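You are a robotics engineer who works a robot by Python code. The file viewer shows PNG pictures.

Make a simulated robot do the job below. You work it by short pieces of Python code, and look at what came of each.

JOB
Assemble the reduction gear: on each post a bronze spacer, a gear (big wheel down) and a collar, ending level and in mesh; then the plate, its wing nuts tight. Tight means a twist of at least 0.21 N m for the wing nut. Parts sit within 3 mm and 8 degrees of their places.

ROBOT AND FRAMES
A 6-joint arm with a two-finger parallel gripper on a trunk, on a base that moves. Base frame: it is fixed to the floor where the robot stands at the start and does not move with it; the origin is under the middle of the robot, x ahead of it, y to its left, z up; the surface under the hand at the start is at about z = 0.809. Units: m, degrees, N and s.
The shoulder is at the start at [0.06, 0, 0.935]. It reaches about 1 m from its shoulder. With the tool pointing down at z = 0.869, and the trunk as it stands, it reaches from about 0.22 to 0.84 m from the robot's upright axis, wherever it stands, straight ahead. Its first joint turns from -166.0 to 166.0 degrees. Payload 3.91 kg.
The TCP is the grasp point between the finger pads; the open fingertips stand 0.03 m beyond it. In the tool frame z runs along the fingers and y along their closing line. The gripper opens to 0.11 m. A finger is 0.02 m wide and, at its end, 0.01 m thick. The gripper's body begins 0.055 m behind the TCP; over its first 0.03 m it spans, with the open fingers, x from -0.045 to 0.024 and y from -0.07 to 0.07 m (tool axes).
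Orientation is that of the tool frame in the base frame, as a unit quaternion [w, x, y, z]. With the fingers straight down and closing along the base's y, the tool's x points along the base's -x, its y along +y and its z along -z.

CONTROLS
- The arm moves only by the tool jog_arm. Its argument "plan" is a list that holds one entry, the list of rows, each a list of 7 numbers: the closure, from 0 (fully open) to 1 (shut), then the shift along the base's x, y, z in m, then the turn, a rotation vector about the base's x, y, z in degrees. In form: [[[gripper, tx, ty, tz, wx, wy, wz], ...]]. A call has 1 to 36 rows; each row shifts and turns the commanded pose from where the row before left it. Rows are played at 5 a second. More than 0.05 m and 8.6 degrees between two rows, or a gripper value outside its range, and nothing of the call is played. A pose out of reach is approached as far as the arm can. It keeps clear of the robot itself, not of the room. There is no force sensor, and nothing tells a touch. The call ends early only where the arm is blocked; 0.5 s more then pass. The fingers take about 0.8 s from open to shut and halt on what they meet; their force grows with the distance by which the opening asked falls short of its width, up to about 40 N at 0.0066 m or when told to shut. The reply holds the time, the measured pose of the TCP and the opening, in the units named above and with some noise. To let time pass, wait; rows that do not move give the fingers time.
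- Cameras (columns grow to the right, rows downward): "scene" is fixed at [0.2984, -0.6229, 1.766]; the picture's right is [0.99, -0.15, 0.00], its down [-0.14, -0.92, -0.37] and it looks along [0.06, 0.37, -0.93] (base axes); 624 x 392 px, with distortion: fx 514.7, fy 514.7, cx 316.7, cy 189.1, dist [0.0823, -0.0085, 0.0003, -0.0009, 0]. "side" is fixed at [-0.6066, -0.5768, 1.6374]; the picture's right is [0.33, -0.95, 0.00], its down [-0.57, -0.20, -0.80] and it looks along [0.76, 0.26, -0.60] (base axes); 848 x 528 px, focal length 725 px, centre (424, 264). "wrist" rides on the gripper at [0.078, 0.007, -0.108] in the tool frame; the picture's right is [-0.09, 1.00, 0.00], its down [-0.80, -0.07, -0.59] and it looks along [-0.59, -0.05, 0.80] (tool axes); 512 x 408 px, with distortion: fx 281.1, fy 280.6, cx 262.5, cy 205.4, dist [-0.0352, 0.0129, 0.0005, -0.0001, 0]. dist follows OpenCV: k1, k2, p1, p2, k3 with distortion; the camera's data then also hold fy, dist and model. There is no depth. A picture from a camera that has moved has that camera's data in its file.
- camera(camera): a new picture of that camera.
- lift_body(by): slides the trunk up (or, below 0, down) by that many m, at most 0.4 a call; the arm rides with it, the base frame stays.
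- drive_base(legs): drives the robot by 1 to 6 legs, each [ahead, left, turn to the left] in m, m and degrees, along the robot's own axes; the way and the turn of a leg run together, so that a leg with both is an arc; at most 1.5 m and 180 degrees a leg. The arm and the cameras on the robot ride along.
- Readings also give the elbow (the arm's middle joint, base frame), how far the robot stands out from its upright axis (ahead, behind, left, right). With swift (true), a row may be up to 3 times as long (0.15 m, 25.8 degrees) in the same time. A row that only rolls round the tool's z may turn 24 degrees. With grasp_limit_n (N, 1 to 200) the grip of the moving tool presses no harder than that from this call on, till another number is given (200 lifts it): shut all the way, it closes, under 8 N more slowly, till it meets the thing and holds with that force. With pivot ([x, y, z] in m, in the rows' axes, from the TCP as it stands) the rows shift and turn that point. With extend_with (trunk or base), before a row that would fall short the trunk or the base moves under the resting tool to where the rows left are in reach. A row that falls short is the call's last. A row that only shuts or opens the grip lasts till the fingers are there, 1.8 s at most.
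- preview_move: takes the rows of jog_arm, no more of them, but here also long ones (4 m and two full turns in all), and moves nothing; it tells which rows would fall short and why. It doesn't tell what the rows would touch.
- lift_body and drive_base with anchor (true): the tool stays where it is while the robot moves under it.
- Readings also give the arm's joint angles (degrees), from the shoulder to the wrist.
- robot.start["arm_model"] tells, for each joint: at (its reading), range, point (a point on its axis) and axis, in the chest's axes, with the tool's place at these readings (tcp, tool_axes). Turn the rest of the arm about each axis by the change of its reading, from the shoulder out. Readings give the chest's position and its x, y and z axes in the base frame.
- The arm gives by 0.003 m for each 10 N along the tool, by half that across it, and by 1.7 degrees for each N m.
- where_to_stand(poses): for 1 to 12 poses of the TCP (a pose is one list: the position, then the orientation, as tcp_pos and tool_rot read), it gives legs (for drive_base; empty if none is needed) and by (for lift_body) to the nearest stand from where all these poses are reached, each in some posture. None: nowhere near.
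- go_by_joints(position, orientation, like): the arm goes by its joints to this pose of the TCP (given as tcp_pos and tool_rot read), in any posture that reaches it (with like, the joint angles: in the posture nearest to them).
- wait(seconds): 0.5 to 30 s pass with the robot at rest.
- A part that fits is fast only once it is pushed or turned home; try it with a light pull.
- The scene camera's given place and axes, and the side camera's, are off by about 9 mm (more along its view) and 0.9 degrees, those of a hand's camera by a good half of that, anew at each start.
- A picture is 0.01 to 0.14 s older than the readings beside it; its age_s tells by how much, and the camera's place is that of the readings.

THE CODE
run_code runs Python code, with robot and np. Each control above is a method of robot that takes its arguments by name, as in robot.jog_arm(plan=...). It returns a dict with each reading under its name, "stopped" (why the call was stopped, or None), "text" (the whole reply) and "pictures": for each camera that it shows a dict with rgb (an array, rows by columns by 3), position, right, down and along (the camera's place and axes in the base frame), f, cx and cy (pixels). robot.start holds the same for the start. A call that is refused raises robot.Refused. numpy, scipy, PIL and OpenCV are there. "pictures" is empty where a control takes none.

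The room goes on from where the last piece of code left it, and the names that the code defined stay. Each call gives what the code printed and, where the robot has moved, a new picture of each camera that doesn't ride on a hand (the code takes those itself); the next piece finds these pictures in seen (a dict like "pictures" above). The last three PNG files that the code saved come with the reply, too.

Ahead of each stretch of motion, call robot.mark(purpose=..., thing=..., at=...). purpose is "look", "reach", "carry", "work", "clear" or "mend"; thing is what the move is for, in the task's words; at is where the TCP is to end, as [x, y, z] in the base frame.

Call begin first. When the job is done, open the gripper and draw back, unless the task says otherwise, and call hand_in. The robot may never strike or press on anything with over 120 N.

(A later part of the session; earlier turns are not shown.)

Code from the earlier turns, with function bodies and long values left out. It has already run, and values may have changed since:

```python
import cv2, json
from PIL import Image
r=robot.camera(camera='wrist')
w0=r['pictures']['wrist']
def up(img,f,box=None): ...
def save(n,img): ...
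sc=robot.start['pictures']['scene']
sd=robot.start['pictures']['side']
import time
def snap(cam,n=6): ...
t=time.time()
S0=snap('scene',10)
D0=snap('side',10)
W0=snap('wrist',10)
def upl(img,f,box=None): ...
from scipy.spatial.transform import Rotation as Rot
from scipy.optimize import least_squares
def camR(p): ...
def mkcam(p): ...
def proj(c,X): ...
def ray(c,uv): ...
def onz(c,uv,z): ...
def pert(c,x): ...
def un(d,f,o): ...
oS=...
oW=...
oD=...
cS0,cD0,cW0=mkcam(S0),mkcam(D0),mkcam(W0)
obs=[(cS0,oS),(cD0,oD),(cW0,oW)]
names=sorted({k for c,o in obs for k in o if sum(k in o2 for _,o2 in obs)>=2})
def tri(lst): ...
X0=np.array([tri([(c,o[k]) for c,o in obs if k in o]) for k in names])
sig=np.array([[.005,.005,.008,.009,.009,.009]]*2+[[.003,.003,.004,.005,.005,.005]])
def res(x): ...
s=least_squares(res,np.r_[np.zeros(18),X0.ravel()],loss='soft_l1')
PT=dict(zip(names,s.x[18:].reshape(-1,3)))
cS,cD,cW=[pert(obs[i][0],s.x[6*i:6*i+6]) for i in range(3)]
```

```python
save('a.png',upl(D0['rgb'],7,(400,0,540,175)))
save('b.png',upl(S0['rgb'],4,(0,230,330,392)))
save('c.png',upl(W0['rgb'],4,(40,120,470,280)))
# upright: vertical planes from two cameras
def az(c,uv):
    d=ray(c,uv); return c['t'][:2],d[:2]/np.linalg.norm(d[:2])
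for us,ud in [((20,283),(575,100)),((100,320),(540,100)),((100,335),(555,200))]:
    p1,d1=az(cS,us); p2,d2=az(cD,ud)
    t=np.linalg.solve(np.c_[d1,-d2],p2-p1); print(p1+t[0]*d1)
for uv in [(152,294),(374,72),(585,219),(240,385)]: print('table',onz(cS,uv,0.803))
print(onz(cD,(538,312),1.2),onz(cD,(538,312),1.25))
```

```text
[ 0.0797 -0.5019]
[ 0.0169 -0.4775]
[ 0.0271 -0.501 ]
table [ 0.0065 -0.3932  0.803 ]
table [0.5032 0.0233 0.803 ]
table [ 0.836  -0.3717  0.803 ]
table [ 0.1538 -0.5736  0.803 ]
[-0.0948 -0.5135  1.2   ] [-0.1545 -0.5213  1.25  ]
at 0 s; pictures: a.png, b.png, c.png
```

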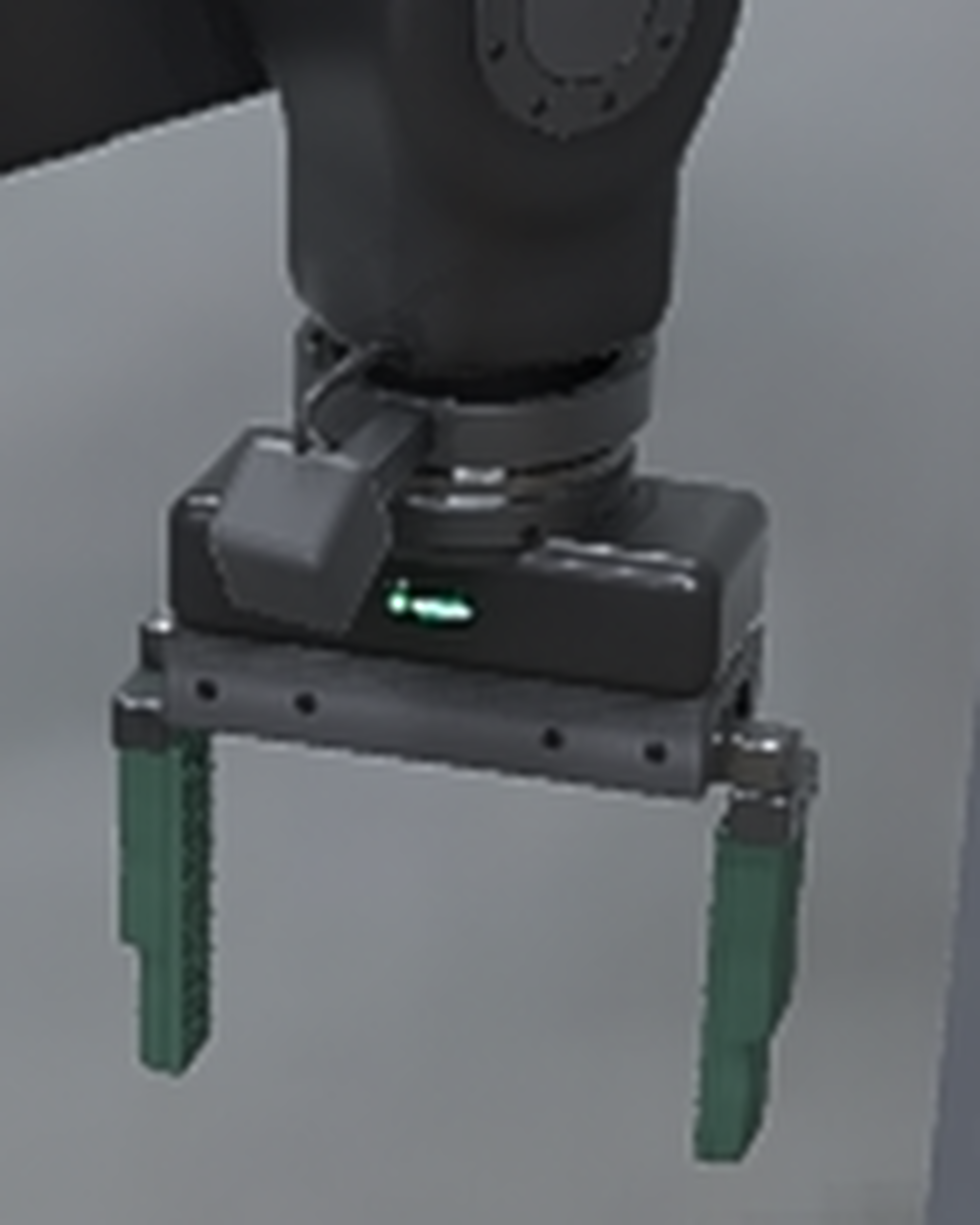

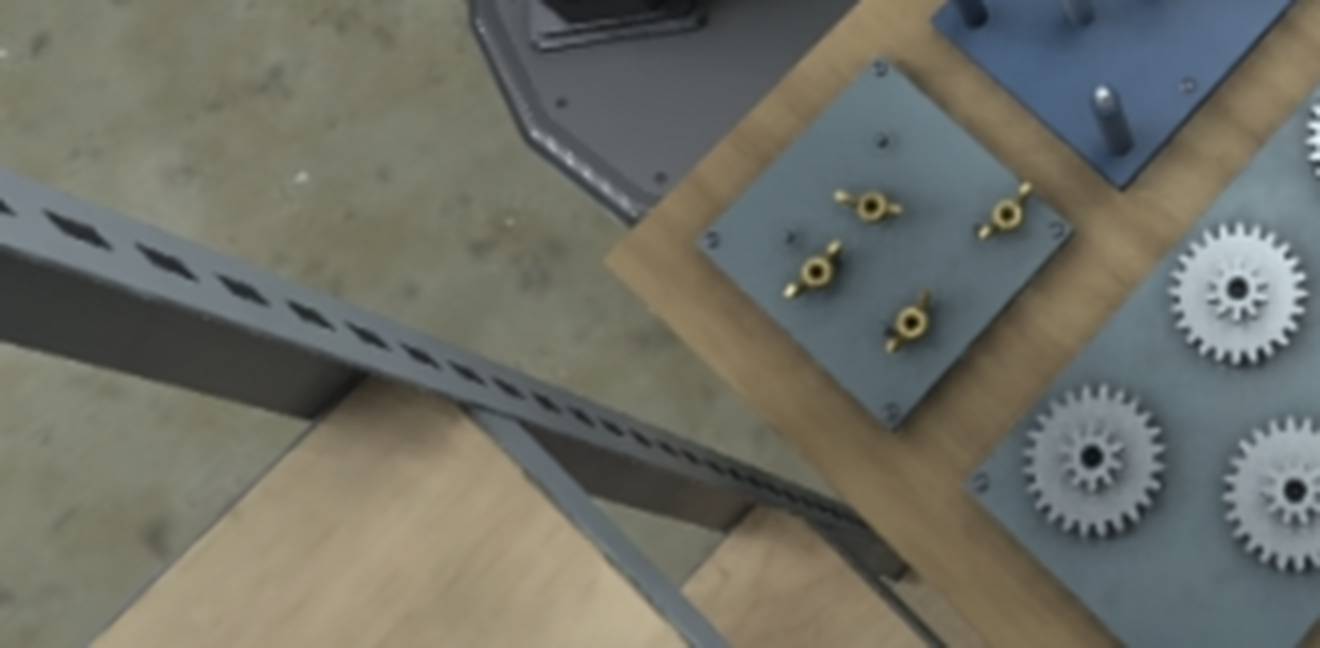

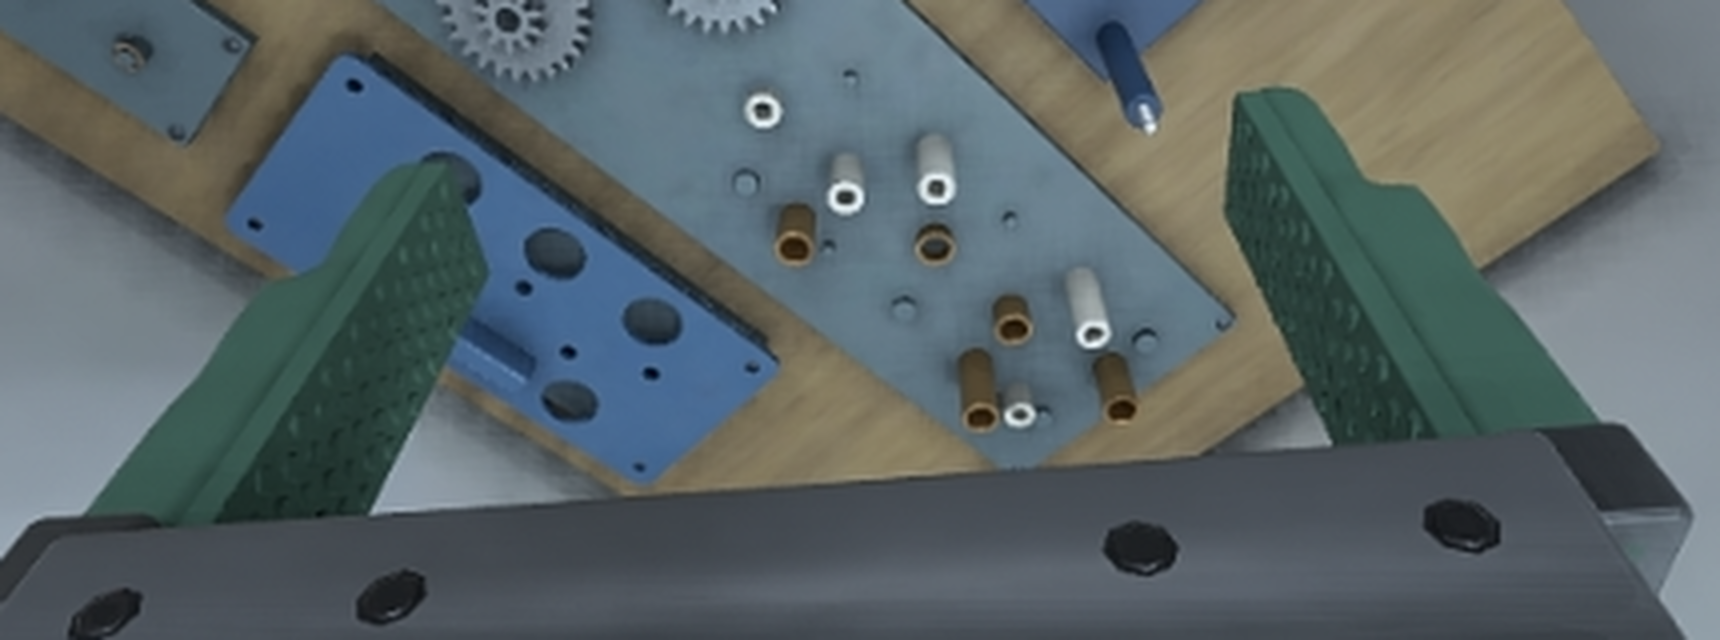

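```python
def qR(q): return Rot.from_quat([q[1],q[2],q[3],q[0]]).as_matrix()
st=robot.start
Rt0=qR(st['tool_rot']); pt0=np.array(st['tcp_pos'])
Rtc=Rt0.T@cW0['R']; ttc=Rt0.T@(cW0['t']-pt0); print(ttc,Rtc.T)
def toolcam(x):
    c=dict(cW0); c['R']=Rtc; c['t']=ttc; return pert(c,x)
def draw(img,c,polys,f=4,box=None,col=(255,0,0),pts=None):
    o=np.array(box[:2]) if box else np.zeros(2)
    im=upl(img,f,box).copy()
    for P in polys:
        uv=(proj(c,np.array(P))-o+.5)*f-.5
        cv2.polylines(im,[np.round(uv*16).astype(np.int32)],False,col,1,cv2.LINE_AA,4)
    if pts is not None:
        for P in pts:
            uv=(proj(c,np.array(P))-o+.5)*f-.5
            cv2.drawMarker(im,tuple(np.round(uv).astype(int)),(255,255,0),cv2.MARKER_CROSS,7,1)
    return im
def fingers(w):
    L=[]
    for s_ in (-1,1):
        y=s_*w/2
        L.append([[.01,y,z] for z in np.linspace(-.05,.03,9)]+[[-.01,y,z] for z in np.linspace(.03,-.05,9)])
        L.append([[.01,y,.03],[.01,y+s_*.01,.03],[.01,y+s_*.01,0]])
    return L
he=s.x[12:18].copy()
save('a.png',draw(W0['rgb'],toolcam(he),fingers(.11),8,(50,130,200,270)))
save('b.png',draw(W0['rgb'],toolcam(he),fingers(.11),8,(320,120,470,260)))
print('shelf corner',tri([(cS,(91,323)),(cD,(538,312))]))
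HT=dict(sa=37,sb=46,sc=19,sd=10,se=28,ca=46,cb=19,cc=37,cd=28,ce=10)
def clear(k,psi,w,ztip,left):
    ey=np.array([-np.sin(np.radians(psi)),np.cos(np.radians(psi))]); ex=np.array([-ey[1],ey[0]])
    m=9
    for j in left:
        if j==k or HT[j]<ztip: continue
        d=PT[j][:2]-PT[k][:2]; a=abs(d@ex); b=abs(d@ey)
        th=.010 if HT[j]<ztip+28 else .016
        m=min(m,np.hypot(max(a-.01,0),max(b-w/2-th,0))-.0095)
    return m*1000
left=list(HT)
print('psi',list(range(-90,91,15)))
for k in ['sb','sa','se','sc','sd','ca','cc','cd','cb','ce']:
    print(k,[int(clear(k,p,.034,max(3,HT[k]-18),left)) for p in range(-90,91,15)]); left.remove(k)
```

```text
[ 0.0767  0.0054 -0.1093] [[-0.0857  0.9963  0.0016]
 [-0.8019 -0.0681 -0.5936]
 [-0.5913 -0.0521  0.8048]]
shelf corner [ 0.023  -0.493   1.1025]
psi [-90, -75, -60, -45, -30, -15, 0, 15, 30, 45, 60, 75, 90]
sb [39, 45, 39, 34, 32, 33, 33, 32, 34, 34, 33, 34, 39]
sa [19, 21, 19, 20, 18, 13, 12, 14, 13, 13, 17, 20, 19]
se [6, 12, 15, 16, 15, 11, 5, 0, -1, 0, -1, 0, 6]
sc [15, 17, 17, 14, 9, 2, -5, -5, -5, -3, 4, 10, 15]
sd [4, 3, 8, 16, 17, 19, 24, 25, 19, 11, 4, 4, 4]
ca [66, 64, 64, 65, 63, 65, 68, 74, 81, 82, 77, 70, 66]
cc [21, 21, 18, 12, 6, 2, 4, 4, 2, 6, 13, 18, 21]
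cd [15, 11, 11, 12, 10, 12, 17, 24, 28, 29, 26, 21, 15]
cb [170, 170, 171, 170, 170, 173, 177, 183, 188, 184, 177, 173, 170]
ce [9000, 9000, 9000, 9000, 9000, 9000, 9000, 9000, 9000, 9000, 9000, 9000, 9000]
at 0 s; pictures: a.png, b.png
```

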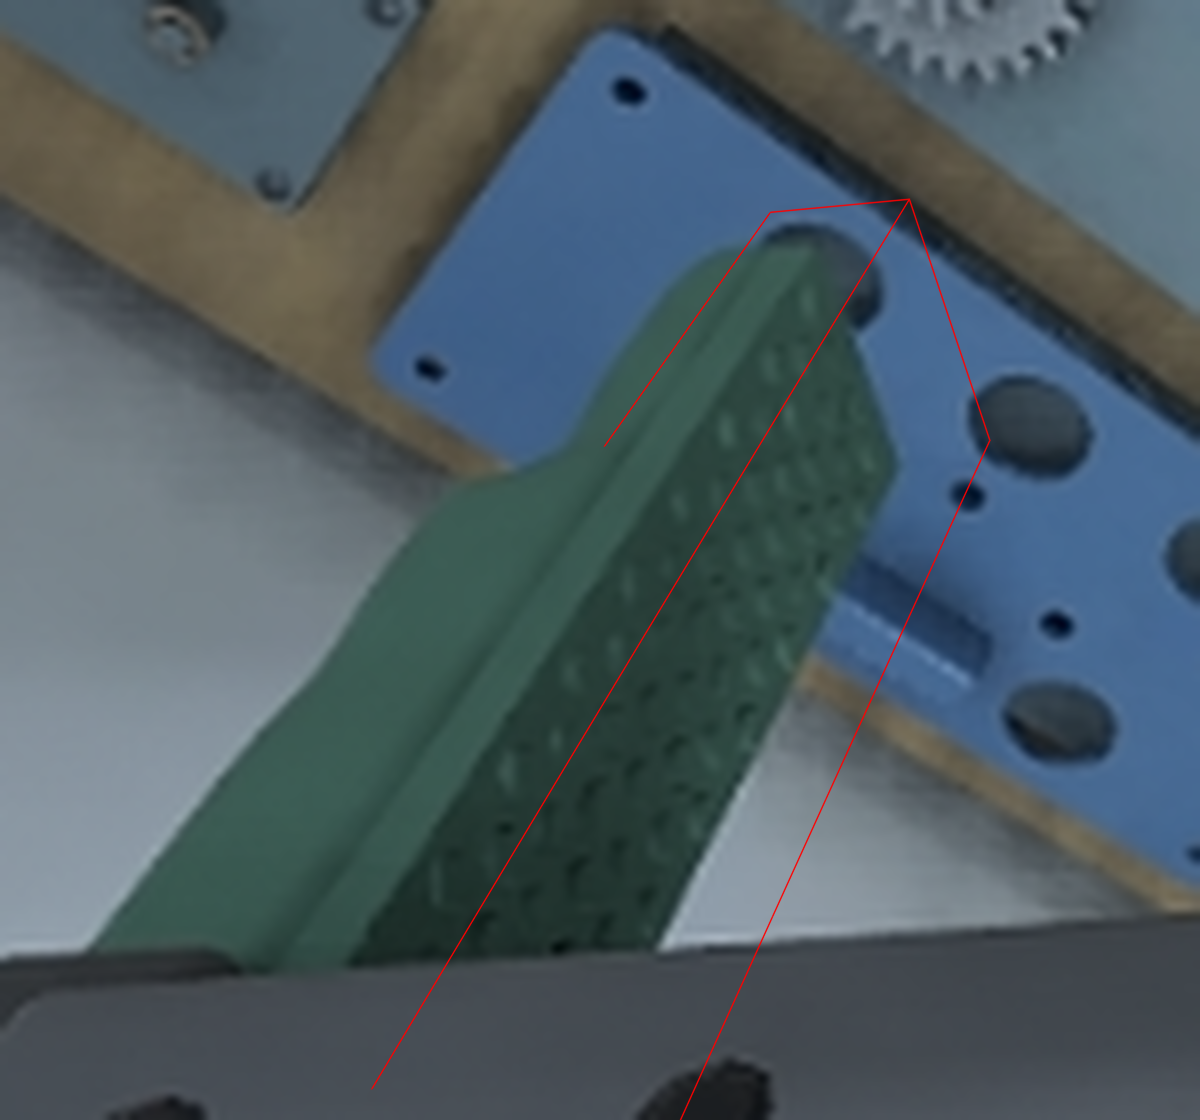

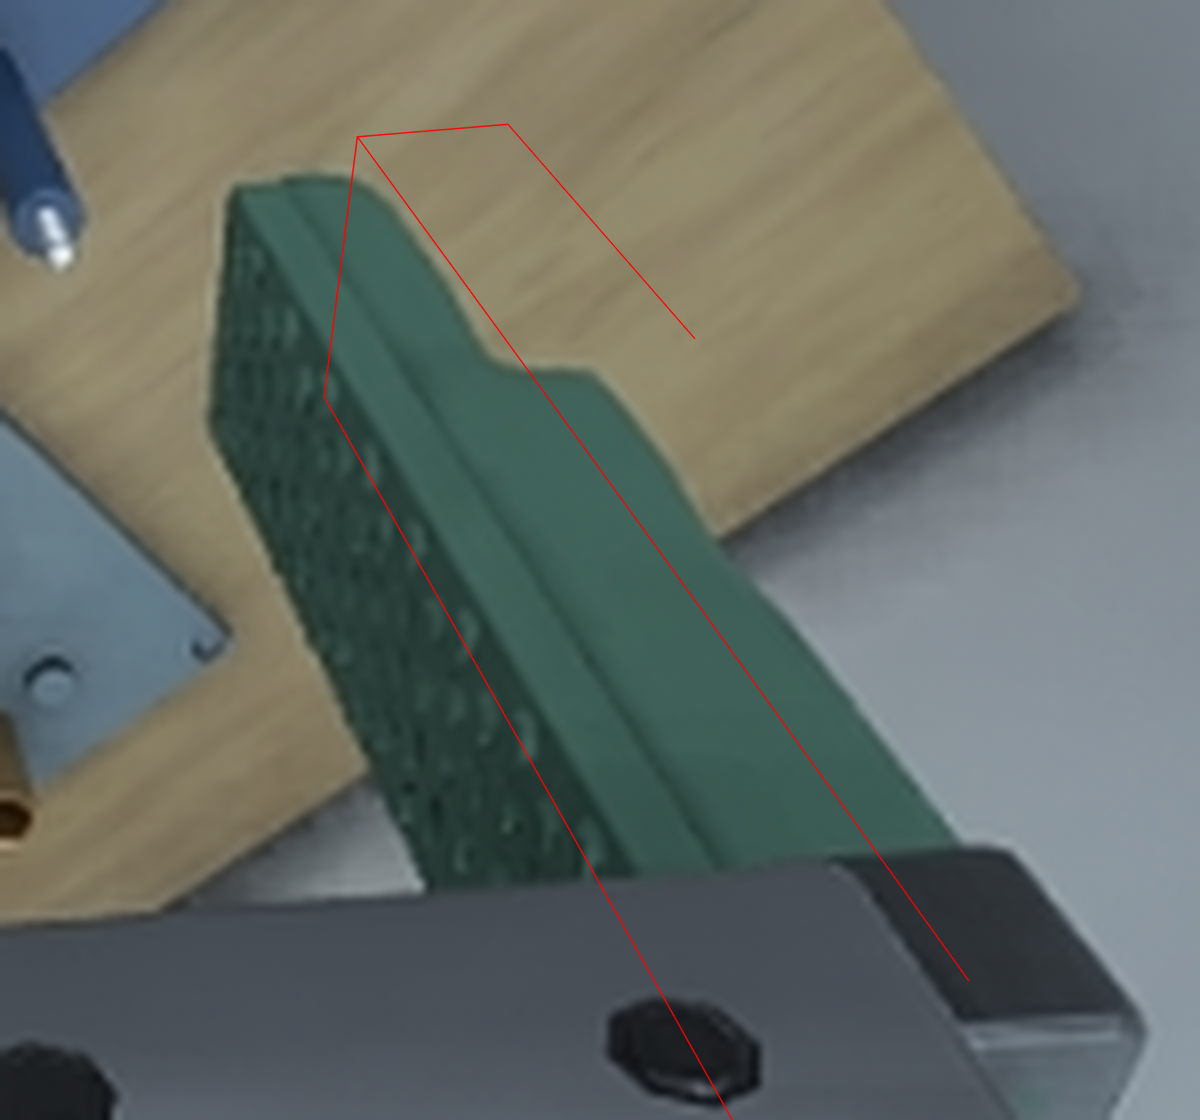

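```python
fW=np.array([(np.array(a)+.5)/8-.5+np.array(o) for a,o in [((816,247),(50,130)),((898,466),(50,130)),((234,186),(320,120)),((209,425),(320,120))]])
fX=np.array([[.01,-.055,.03],[-.01,-.055,.03],[.01,.055,.03],[-.01,.055,.03]])
fD=np.array([(np.array(a)+.5)/7-.5+np.array((400,0)) for a in [(182,1075),(697,1160)]])
fDX=np.array([[.01,.055,.03],[.01,-.055,.03]])@Rt0.T+pt0
def res2(x):
    r=[res(x)]
    r.append(((proj(toolcam(x[12:18]),fX)-fW)/.5).ravel())
    r.append(((proj(pert(cD0,x[6:12]),fDX)-fD)/.7).ravel())
    return np.concatenate(r)
s2=least_squares(res2,s.x,loss='soft_l1')
print(s2.cost,s2.x[:18].reshape(3,6)); print(res2(s2.x)[-12:])
PT=dict(zip(names,s2.x[18:].reshape(-1,3)))
cS,cD,cW=[pert(obs[i][0],s2.x[6*i:6*i+6]) for i in range(3)]
he=s2.x[12:18].copy(); print(toolcam(he)['t'])
for k in names: print(k,PT[k])
save('a.png',draw(W0['rgb'],toolcam(he),fingers(.11),4,(50,120,470,270)))
```

```text
31.104551910896202 [[-0.004  -0.007   0.0075  0.0091 -0.0224 -0.0051]
 [-0.0011  0.0058  0.002   0.0073 -0.006  -0.0006]
 [ 0.0075  0.     -0.0033 -0.0082  0.0026  0.0077]]
[-0.1334 -2.6683  0.559   1.3452 -0.1442 -1.2519 -0.1175  2.2158  0.2752 -0.0628 -0.5759 -0.216 ]
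[ 0.078  0.013 -0.112]
A [ 0.349  -0.1541  0.899 ]
B [ 0.4114 -0.226   0.899 ]
C [ 0.2429 -0.3698  0.899 ]
D [ 0.1815 -0.2981  0.8991]
P1 [ 0.348  -0.2059  0.8925]
P2 [ 0.3309 -0.2435  0.8917]
P3 [ 0.2905 -0.2552  0.8919]
P4 [ 0.2732 -0.2937  0.8919]
P5 [ 0.2316 -0.305   0.8929]
bsA [ 0.3143 -0.1762  0.8125]
bsB [ 0.3832 -0.2572  0.8125]
bsC [ 0.2781 -0.3473  0.8126]
bsD [ 0.209  -0.2664  0.8125]
ca [ 0.5354 -0.2387  0.8574]
cb [ 0.6052 -0.2714  0.8295]
cc [ 0.4579 -0.3051  0.8477]
cd [ 0.4632 -0.3455  0.8386]
ce [ 0.4271 -0.3782  0.8213]
g1 [ 0.3608 -0.3858  0.8288]
g2 [ 0.2885 -0.448   0.8289]
g3 [ 0.3737 -0.4738  0.8289]
g4 [ 0.2168 -0.5094  0.8289]
g5 [ 0.3016 -0.5354  0.8288]
h1 [ 0.5632 -0.4566  0.8255]
h2 [ 0.5457 -0.4949  0.8256]
h3 [ 0.5052 -0.5062  0.8255]
hA [ 0.5644 -0.4049  0.8255]
hB [ 0.6263 -0.4776  0.8255]
hD [ 0.3963 -0.5489  0.8255]
n1 [ 0.1271 -0.3841  0.8193]
n2 [ 0.1884 -0.3967  0.8177]
n3 [ 0.1006 -0.4099  0.8192]
n4 [ 0.1415 -0.4387  0.8191]
ns1 [ 0.1343 -0.3166  0.8118]
ns2 [ 0.2097 -0.4062  0.8118]
ns3 [ 0.053  -0.3865  0.8118]
sa [ 0.5907 -0.2227  0.8485]
sb [ 0.5818 -0.2929  0.857 ]
sc [ 0.5487 -0.2737  0.8309]
sd [ 0.505  -0.3085  0.821 ]
se [ 0.4882 -0.3715  0.8396]
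ts1 [ 0.5693 -0.165   0.8117]
ts3 [ 0.1655 -0.5105  0.8118]
at 0 s; pictures: a.png
```

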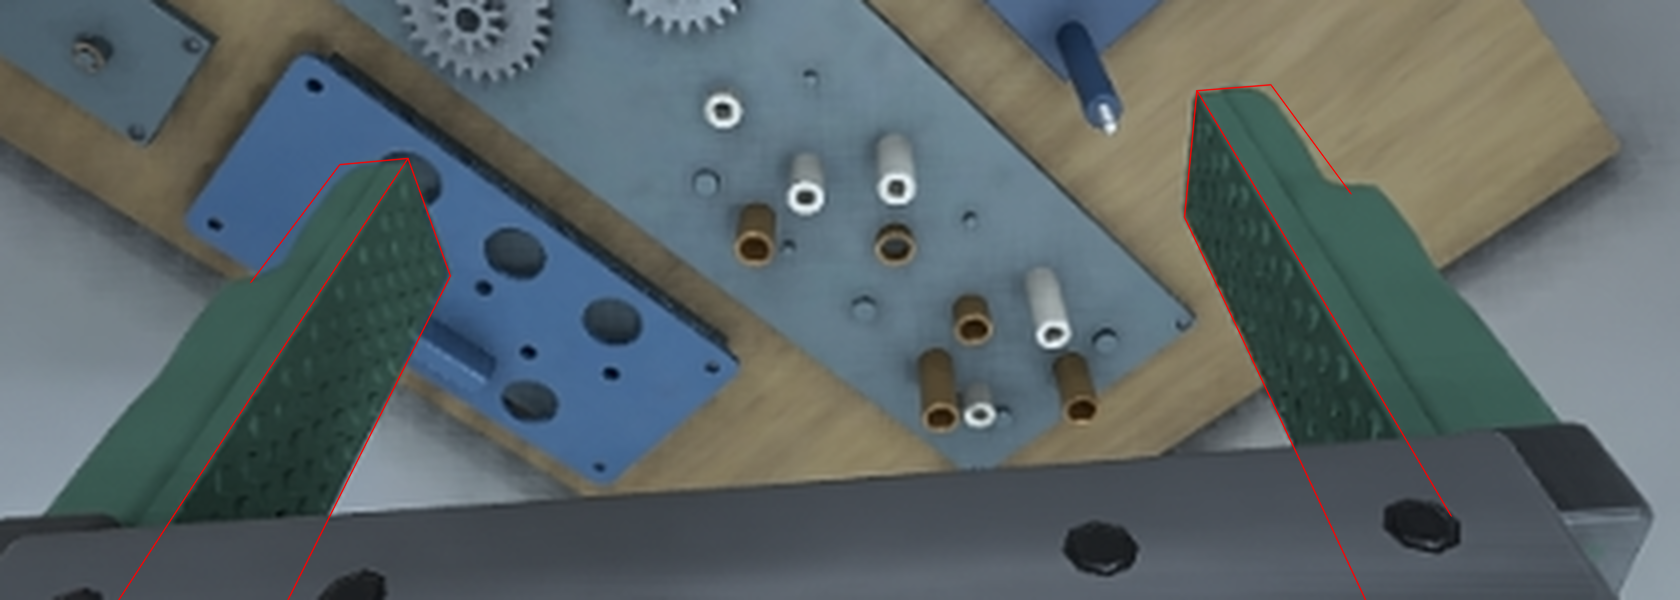

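```python
from scipy.interpolate import interp1d
Rdown=np.array([[-1,0,0],[0,1,0],[0,0,-1.]])
def Rpsi(psi): return Rot.from_euler('z',psi,degrees=True).as_matrix()@Rdown
class C: pass
G=C(); G.p=pt0.copy(); G.psi=0.; G.c=0.; G.last=st; G.log=[]
def clos(w): return float(np.clip(1-w/.11,0,1))
def rounded(pts,rad):
    pts=[np.array(p,float) for p in pts]; out=[pts[0]]
    for i in range(1,len(pts)-1):
        a,b,c=pts[i-1:i+2]; la=np.linalg.norm(a-b); lc=np.linalg.norm(c-b)
        r_=rad[i-1] if hasattr(rad,'__len__') else rad
        ra=min(r_,la*(1 if i==1 else .5)); rc=min(r_,lc*(1 if i==len(pts)-2 else .5))
        p0=b+(a-b)/max(la,1e-9)*ra; p2=b+(c-b)/max(lc,1e-9)*rc
        for t in np.linspace(0,1,20): out.append((1-t)**2*p0+2*t*(1-t)*b+t*t*p2)
    out.append(pts[-1]); return np.array(out)
def plan(way,psi=None,c=None,v=.04,rad=.04,turn=(0,1),grip=(0,1),nmin=2,acc=.012,dmax=8.):
    psi=G.psi if psi is None else psi; c=G.c if c is None else c
    P=rounded([G.p]+list(way),rad); sL=np.r_[0,np.cumsum(np.linalg.norm(np.diff(P,axis=0),axis=1)+1e-12)]; L=sL[-1]
    for n in range(nmin,200):
        k=np.arange(n)+.5; 
        lo,hi=0,1.
        prof=lambda vv:np.minimum(vv,np.minimum(k,n-k)*acc)
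        if prof(v).sum()<L: continue
        hi=v
        for _ in range(40):
            m=(lo+hi)/2
            if prof(m).sum()<L: lo=m
            else: hi=m
        d=prof(hi); f=np.r_[0,np.cumsum(d)]/d.sum()
        ft=np.clip((f-turn[0])/(turn[1]-turn[0]),0,1)
        if turn==(0,1):
            e=np.minimum(1,np.minimum(k,n-k)/2); ft=np.r_[0,np.cumsum(e)]/e.sum()
        if np.abs(np.diff(ft)*(psi-G.psi)).max()>dmax: continue
        break
    Q=interp1d(sL,P,axis=0)(np.clip(f*L,0,L)); fg=np.clip((f-grip[0])/(grip[1]-grip[0]),0,1)
    return [[float(G.c+(c-G.c)*fg[i+1]),*map(float,Q[i+1]-Q[i]),0.,0.,float((ft[i+1]-ft[i])*(psi-G.psi))] for i in range(n)]
def yaw_of(R): return np.degrees(np.arctan2(-R[0,1],R[1,1]))
def play(rows,quiet=False,**kw):
    for i in range(0,len(rows),36):
        ch=rows[i:i+36]
        r=robot.jog_arm(plan=[ch],**kw); a=np.array(ch)
        G.p=G.p+a[:,1:4].sum(0); G.psi+=a[:,6].sum(); G.c=ch[-1][0]; G.last=r
        R=qR(r['tool_rot']); e=Rot.from_matrix(R@Rpsi(G.psi).T).as_rotvec(degrees=True)
        G.err=(np.array(r['tcp_pos'])-G.p); G.rerr=e
        G.log.append((r['time'],G.p.copy(),G.psi,np.array(r['tcp_pos']),e,r['width']))
        if not quiet or r['stopped']: print('t',r['time'],'n',len(ch),'cmd',G.p,round(G.psi,2),'err mm',np.round(G.err*1e3,2),'rot',np.round(e,2),'w',r['width'],'j',r['joint angles'],'chest z',r['chest position'][2],'STOP '+str(r['stopped']) if r['stopped'] else '')
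        if r['stopped']: print(r['text']); raise RuntimeError('stopped')
    return r
def go(way,quiet=False,kw={},**k): return play(plan(way,**k),quiet,**kw)
VW=[]
def wshot(n=3):
    q=snap('wrist',n); c=mkcam(q)
    q['Rt']=c['R']@Rtc.T; q['pt']=c['t']-q['Rt']@ttc; q['c0']=c; q['cmd']=(G.p.copy(),G.psi); q['w']=G.last['width']; q['tcp']=np.array(G.last['tcp_pos'])
    VW.append(q); return q
def wc(q): return pert(q['c0'],he)
tgt=np.r_[PT['sb'][:2],.915]
rows=plan([tgt+[0,0,.07],tgt],psi=40,c=clos(.04),rad=.06,v=.045)
print(len(rows)); print(robot.preview_move(plan=[rows])['text'])
robot.mark(purpose='reach',thing='longest bronze spacer',at=[*map(float,PT['sb'][:2]),.868])
r=play(rows); print(r['text'])
W1=wshot(5); print(W1['pt'])
save('a.png',draw(W1['rgb'],wc(W1),[np.array(f)@W1['Rt'].T+W1['pt'] for f in fingers(W1['w'])],3,(0,0,512,300),pts=[PT[k] for k in names if k[0] in 'sct' and k!='ts3']))
```

```text
13
every row is in reach
t 4.3 n 13 cmd [ 0.5818 -0.2929  0.915 ] 40.0 err mm [-0.26 -1.17  0.6 ] rot [-0.04  0.11  0.35] w 0.0402 j [23.1, 44.5, 0.0, 63.0, 0.0, 72.6, -63.3] chest z 0.9341 
time: 4.3
tcp_pos: [0.5815, -0.2941, 0.9156]
tool_rot: [-0.001, -0.345, 0.939, 0.0]
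width: 0.0402
joint angles: [23.1, 44.5, 0.0, 63.0, 0.0, 72.6, -63.3]
elbow: [0.304, -0.1041, 1.2777]
joints allow a turn about the tool's z of: [230.0, -110.0]
trunk travel left (down, up): [-0.35, 0.19]
robot x, y, heading: [-0.0011, -0.0005, 0.0]
stands out: [0.658, 0.28, 0.28, 0.362]
chest position: [-0.0, -0.0018, 0.9341]
chest axes: [[1.0, 0.0, -0.0013], [0.0, 1.0, 0.0009], [0.0013, -0.0009, 1.0]]
[ 0.5801 -0.2917  0.9138]
at 4 s; pictures: scene, side, a.png
```

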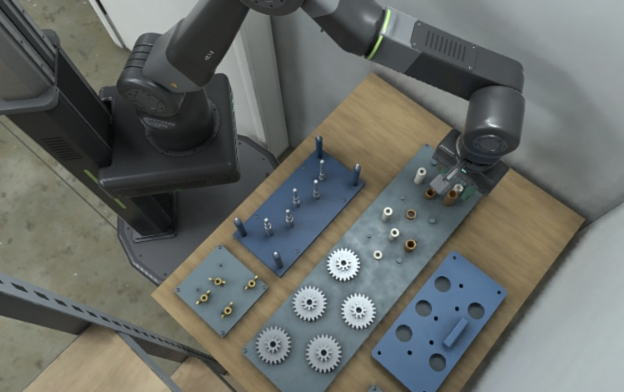

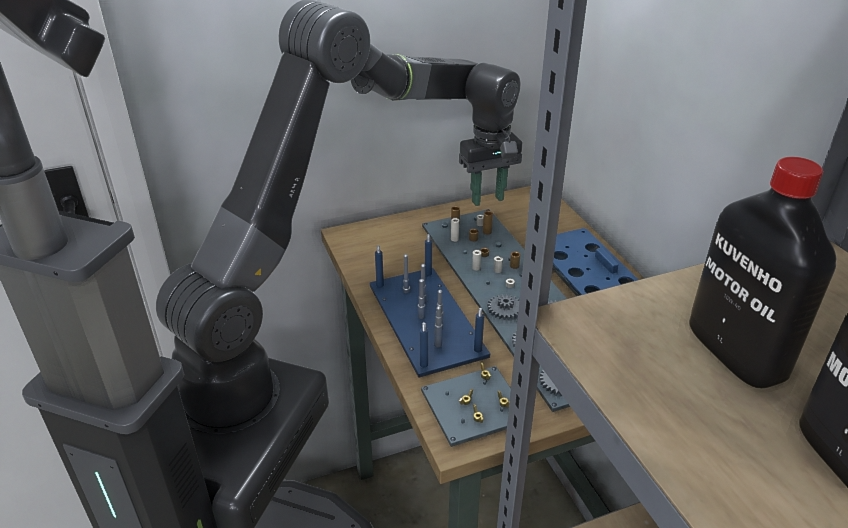

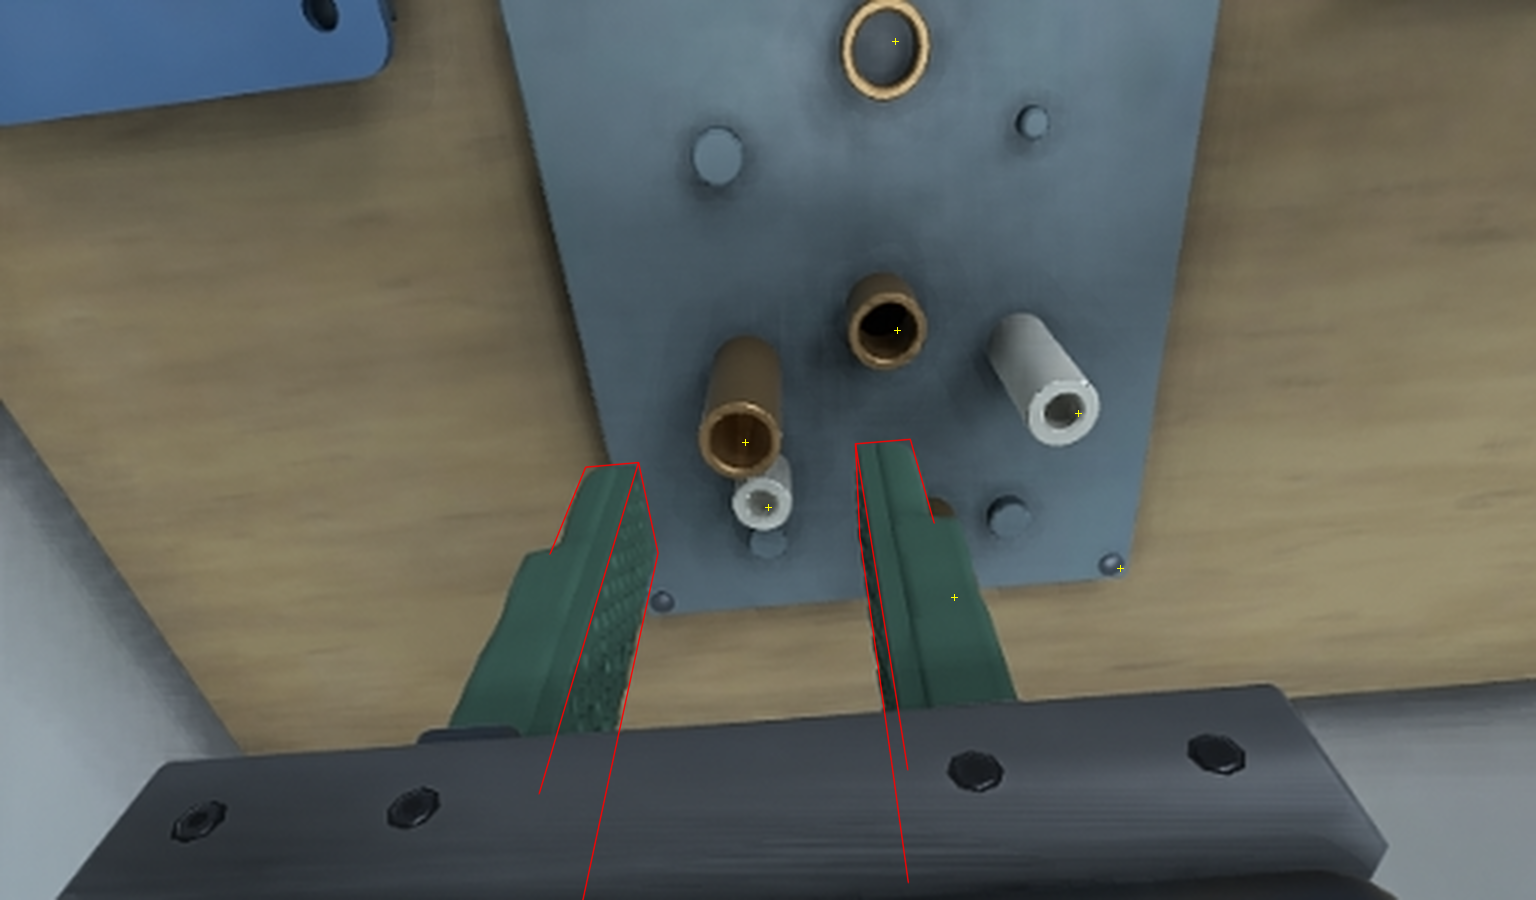

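```python
for i in range(4):
    r=robot.camera(camera='wrist'); p=r['pictures']['wrist']; print(p['position'],p['right'],p['along'],p['age_s'])
R1=qR(G.last['tool_rot']); c1=W1['c0']
print(R1.T@(c1['t']-G.last['tcp_pos']), Rot.from_matrix((R1.T@c1['R'])@Rtc.T).as_rotvec(degrees=True))
r=robot.wait(seconds=.5); print(r['text'])
r=robot.camera(camera='wrist'); p=r['pictures']['wrist']; print(p['position'],p['right'],p['along'],p['age_s'])
print(np.abs(p['rgb'].astype(float)-W1['f32']).mean())
a=cv2.cvtColor(W1['rgb'],cv2.COLOR_RGB2GRAY)[:200].astype(np.float32); b=cv2.cvtColor(p['rgb'],cv2.COLOR_RGB2GRAY)[:200].astype(np.float32)
print(cv2.phaseCorrelate(a[:140],b[:140]))
```

```text
[ 0.5183 -0.3376  1.023 ] [-0.5783  0.8158  0.0029] [ 0.4834  0.3455 -0.8044] 0.03
[ 0.5183 -0.3376  1.023 ] [-0.5783  0.8158  0.0029] [ 0.4834  0.3455 -0.8044] 0.03
[ 0.5183 -0.3376  1.023 ] [-0.5783  0.8158  0.0029] [ 0.4834  0.3455 -0.8044] 0.03
[ 0.5183 -0.3376  1.023 ] [-0.5783  0.8158  0.0029] [ 0.4834  0.3455 -0.8044] 0.03
[ 0.0765  0.0078 -0.1073] [-0.2119 -0.1695  0.0991]
time: 4.9
tcp_pos: [0.5816, -0.2941, 0.9153]
tool_rot: [-0.001, -0.345, 0.939, 0.0]
width: 0.0402
joint angles: [23.1, 44.5, 0.0, 63.0, 0.0, 72.6, -63.3]
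elbow: [0.3051, -0.1031, 1.2749]
trunk travel left (down, up): [-0.35, 0.19]
robot x, y, heading: [-0.0011, -0.0005, 0.0]
stands out: [0.658, 0.28, 0.28, 0.362]
chest position: [0.0001, -0.0019, 0.9341]
chest axes: [[1.0, 0.0, -0.0014], [0.0, 1.0, 0.0009], [0.0014, -0.0009, 1.0]]
[ 0.5185 -0.3376  1.0227] [-0.5783  0.8158  0.0034] [ 0.4829  0.3457 -0.8045] 0.039
4.3008422053717315
((0.0549522471696946, -0.034786862109697836), 1.000401961668912)
at 5 s; pictures: scene, side
```

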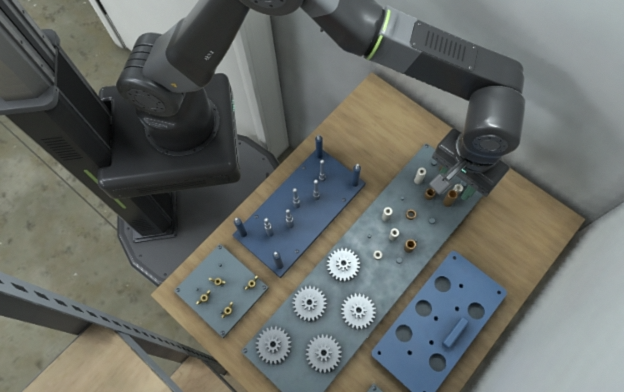

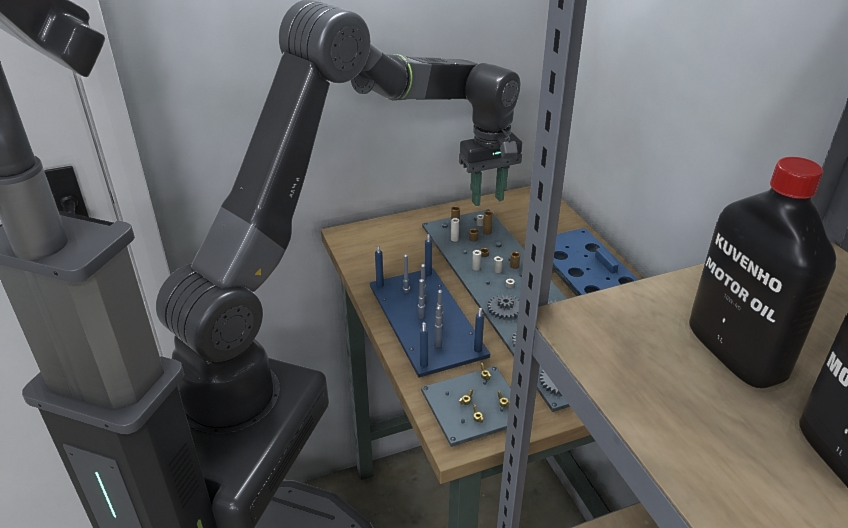

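```python
from scipy.ndimage import map_coordinates, gaussian_filter, gaussian_filter1d
def lum(q): return q['f32']@np.array([.299,.587,.114])
def samp(I,uv): return map_coordinates(I,[uv[...,1],uv[...,0]],order=3,mode='nearest')
def circ(X,r,n=48,a=(0,360)):
    t=np.radians(np.linspace(a[0],a[1],n)); return np.asarray(X)+r*np.c_[np.cos(t),np.sin(t),0*t]
def fitring(I,c,X,edges,win=.0015,arc=(0,360),it=3,fixr=False,n=72,ret=False):
    """edges: list of (radius, sign) sign=+1 brighter outward, -1 darker outward, 0 any"""
    X=np.array(X,float); rs=np.array([e[0] for e in edges],float)
    t=np.radians(np.linspace(arc[0],arc[1],n,endpoint=False)); D=np.c_[np.cos(t),np.sin(t),0*t]
    for k in range(it):
        w=win if k==0 else min(win,max(win*.5,.0006)); E=[]
        for j,(r0,sg) in enumerate(edges):
            o=np.linspace(-w,w,41); P=X+D[:,None,:]*(rs[j]+o)[None,:,None]; uv=proj(c,P)
            ok=((uv>0)&(uv<np.array(I.shape[::-1])-1)).all((1,2))
            g=np.gradient(gaussian_filter1d(samp(I,uv),1.5,axis=1,mode='nearest'),axis=1); g=np.abs(g) if sg==0 else g*sg
            m=g.argmax(1); gm=g.max(1)
            for i in range(n):
                if ok[i] and 1<m[i]<39 and gm[i]>0:
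                    a,b,c_=g[i,m[i]-1:m[i]+2]; d=.5*(a-c_)/(a-2*b+c_-1e-12)
                    E.append((*(X[:2]+D[i,:2]*(rs[j]+o[m[i]]+d*(o[1]-o[0]))),j,gm[i]))
        E=np.array(E); J=E[:,2].astype(int); wt=np.minimum(1,E[:,3]/np.median(E[:,3]))
        f=lambda x:np.r_[wt*(np.linalg.norm(E[:,:2]-x[:2],axis=1)-x[2:][J])*1e3,(x[2:]-[e[0] for e in edges])*1e3*(30 if fixr else .1)]
        s_=least_squares(f,np.r_[X[:2],rs],loss='cauchy',f_scale=.12,x_scale=1e-3); X[:2]=s_.x[:2]; rs=s_.x[2:]
    rms=np.median(np.abs(s_.fun))
    return (X,rs,rms,E) if ret else (X,rs,rms)
def px(p,f,o=(0,0)): return (np.array(p,float)+.5)/f-.5+np.array(o)
c=wc(W1); I=lum(W1); o1={}; polys=[]
for k,p,ed in [('sb',(740,439),[(.007,1),(.0095,-1)]),('sc',(887,329),[(.007,1),(.0095,-1)]),('sd',(885,49),[(.007,1),(.0095,-1)]),('ca',(1063,410),[(.004,1),(.009,-1)]),('cb',(762,502),[(.004,1),(.009,-1)])]:
    X,rs,rms=fitring(I,c,onz(c,px(p,3),PT[k][2]),ed); print(k,X,rs*1e3,rms,(X-PT[k])*1e3); o1[k]=proj(c,X); polys+=[circ(X,r) for r in rs]
o1['ts1']=px((1111,564),3); o1['ts2']=px((662,601),3); o1['hA']=px((321,12),3)
save('a.png',draw(W1['rgb'],c,polys,8,(215,80,385,195)))
save('b.png',upl(W1['rgb'],8,(170,130,340,250)))
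```

```text
sb [ 0.5821 -0.2941  0.857 ] [6.6479 8.9175] 0.09582389682966919 [ 0.3587 -1.2104  0.    ]
sc [ 0.5502 -0.2752  0.8309] [6.6979 8.9099] 0.08079167371299141 [ 1.506  -1.5819  0.    ]
sd [ 0.5072 -0.3093  0.821 ] [7.1608 8.623 ] 0.05562828333943606 [ 2.2786 -0.7564  0.    ]
ca [ 0.5367 -0.2416  0.8574] [4.1527 7.6344] 0.12694940501903554 [ 1.3956 -2.8347  0.    ]
cb [ 0.6052 -0.2731  0.8295] [3.9464 7.8303] 0.12421304850136414 [ 0.0234 -1.7563  0.    ]
at 5 s; pictures: a.png, b.png
```

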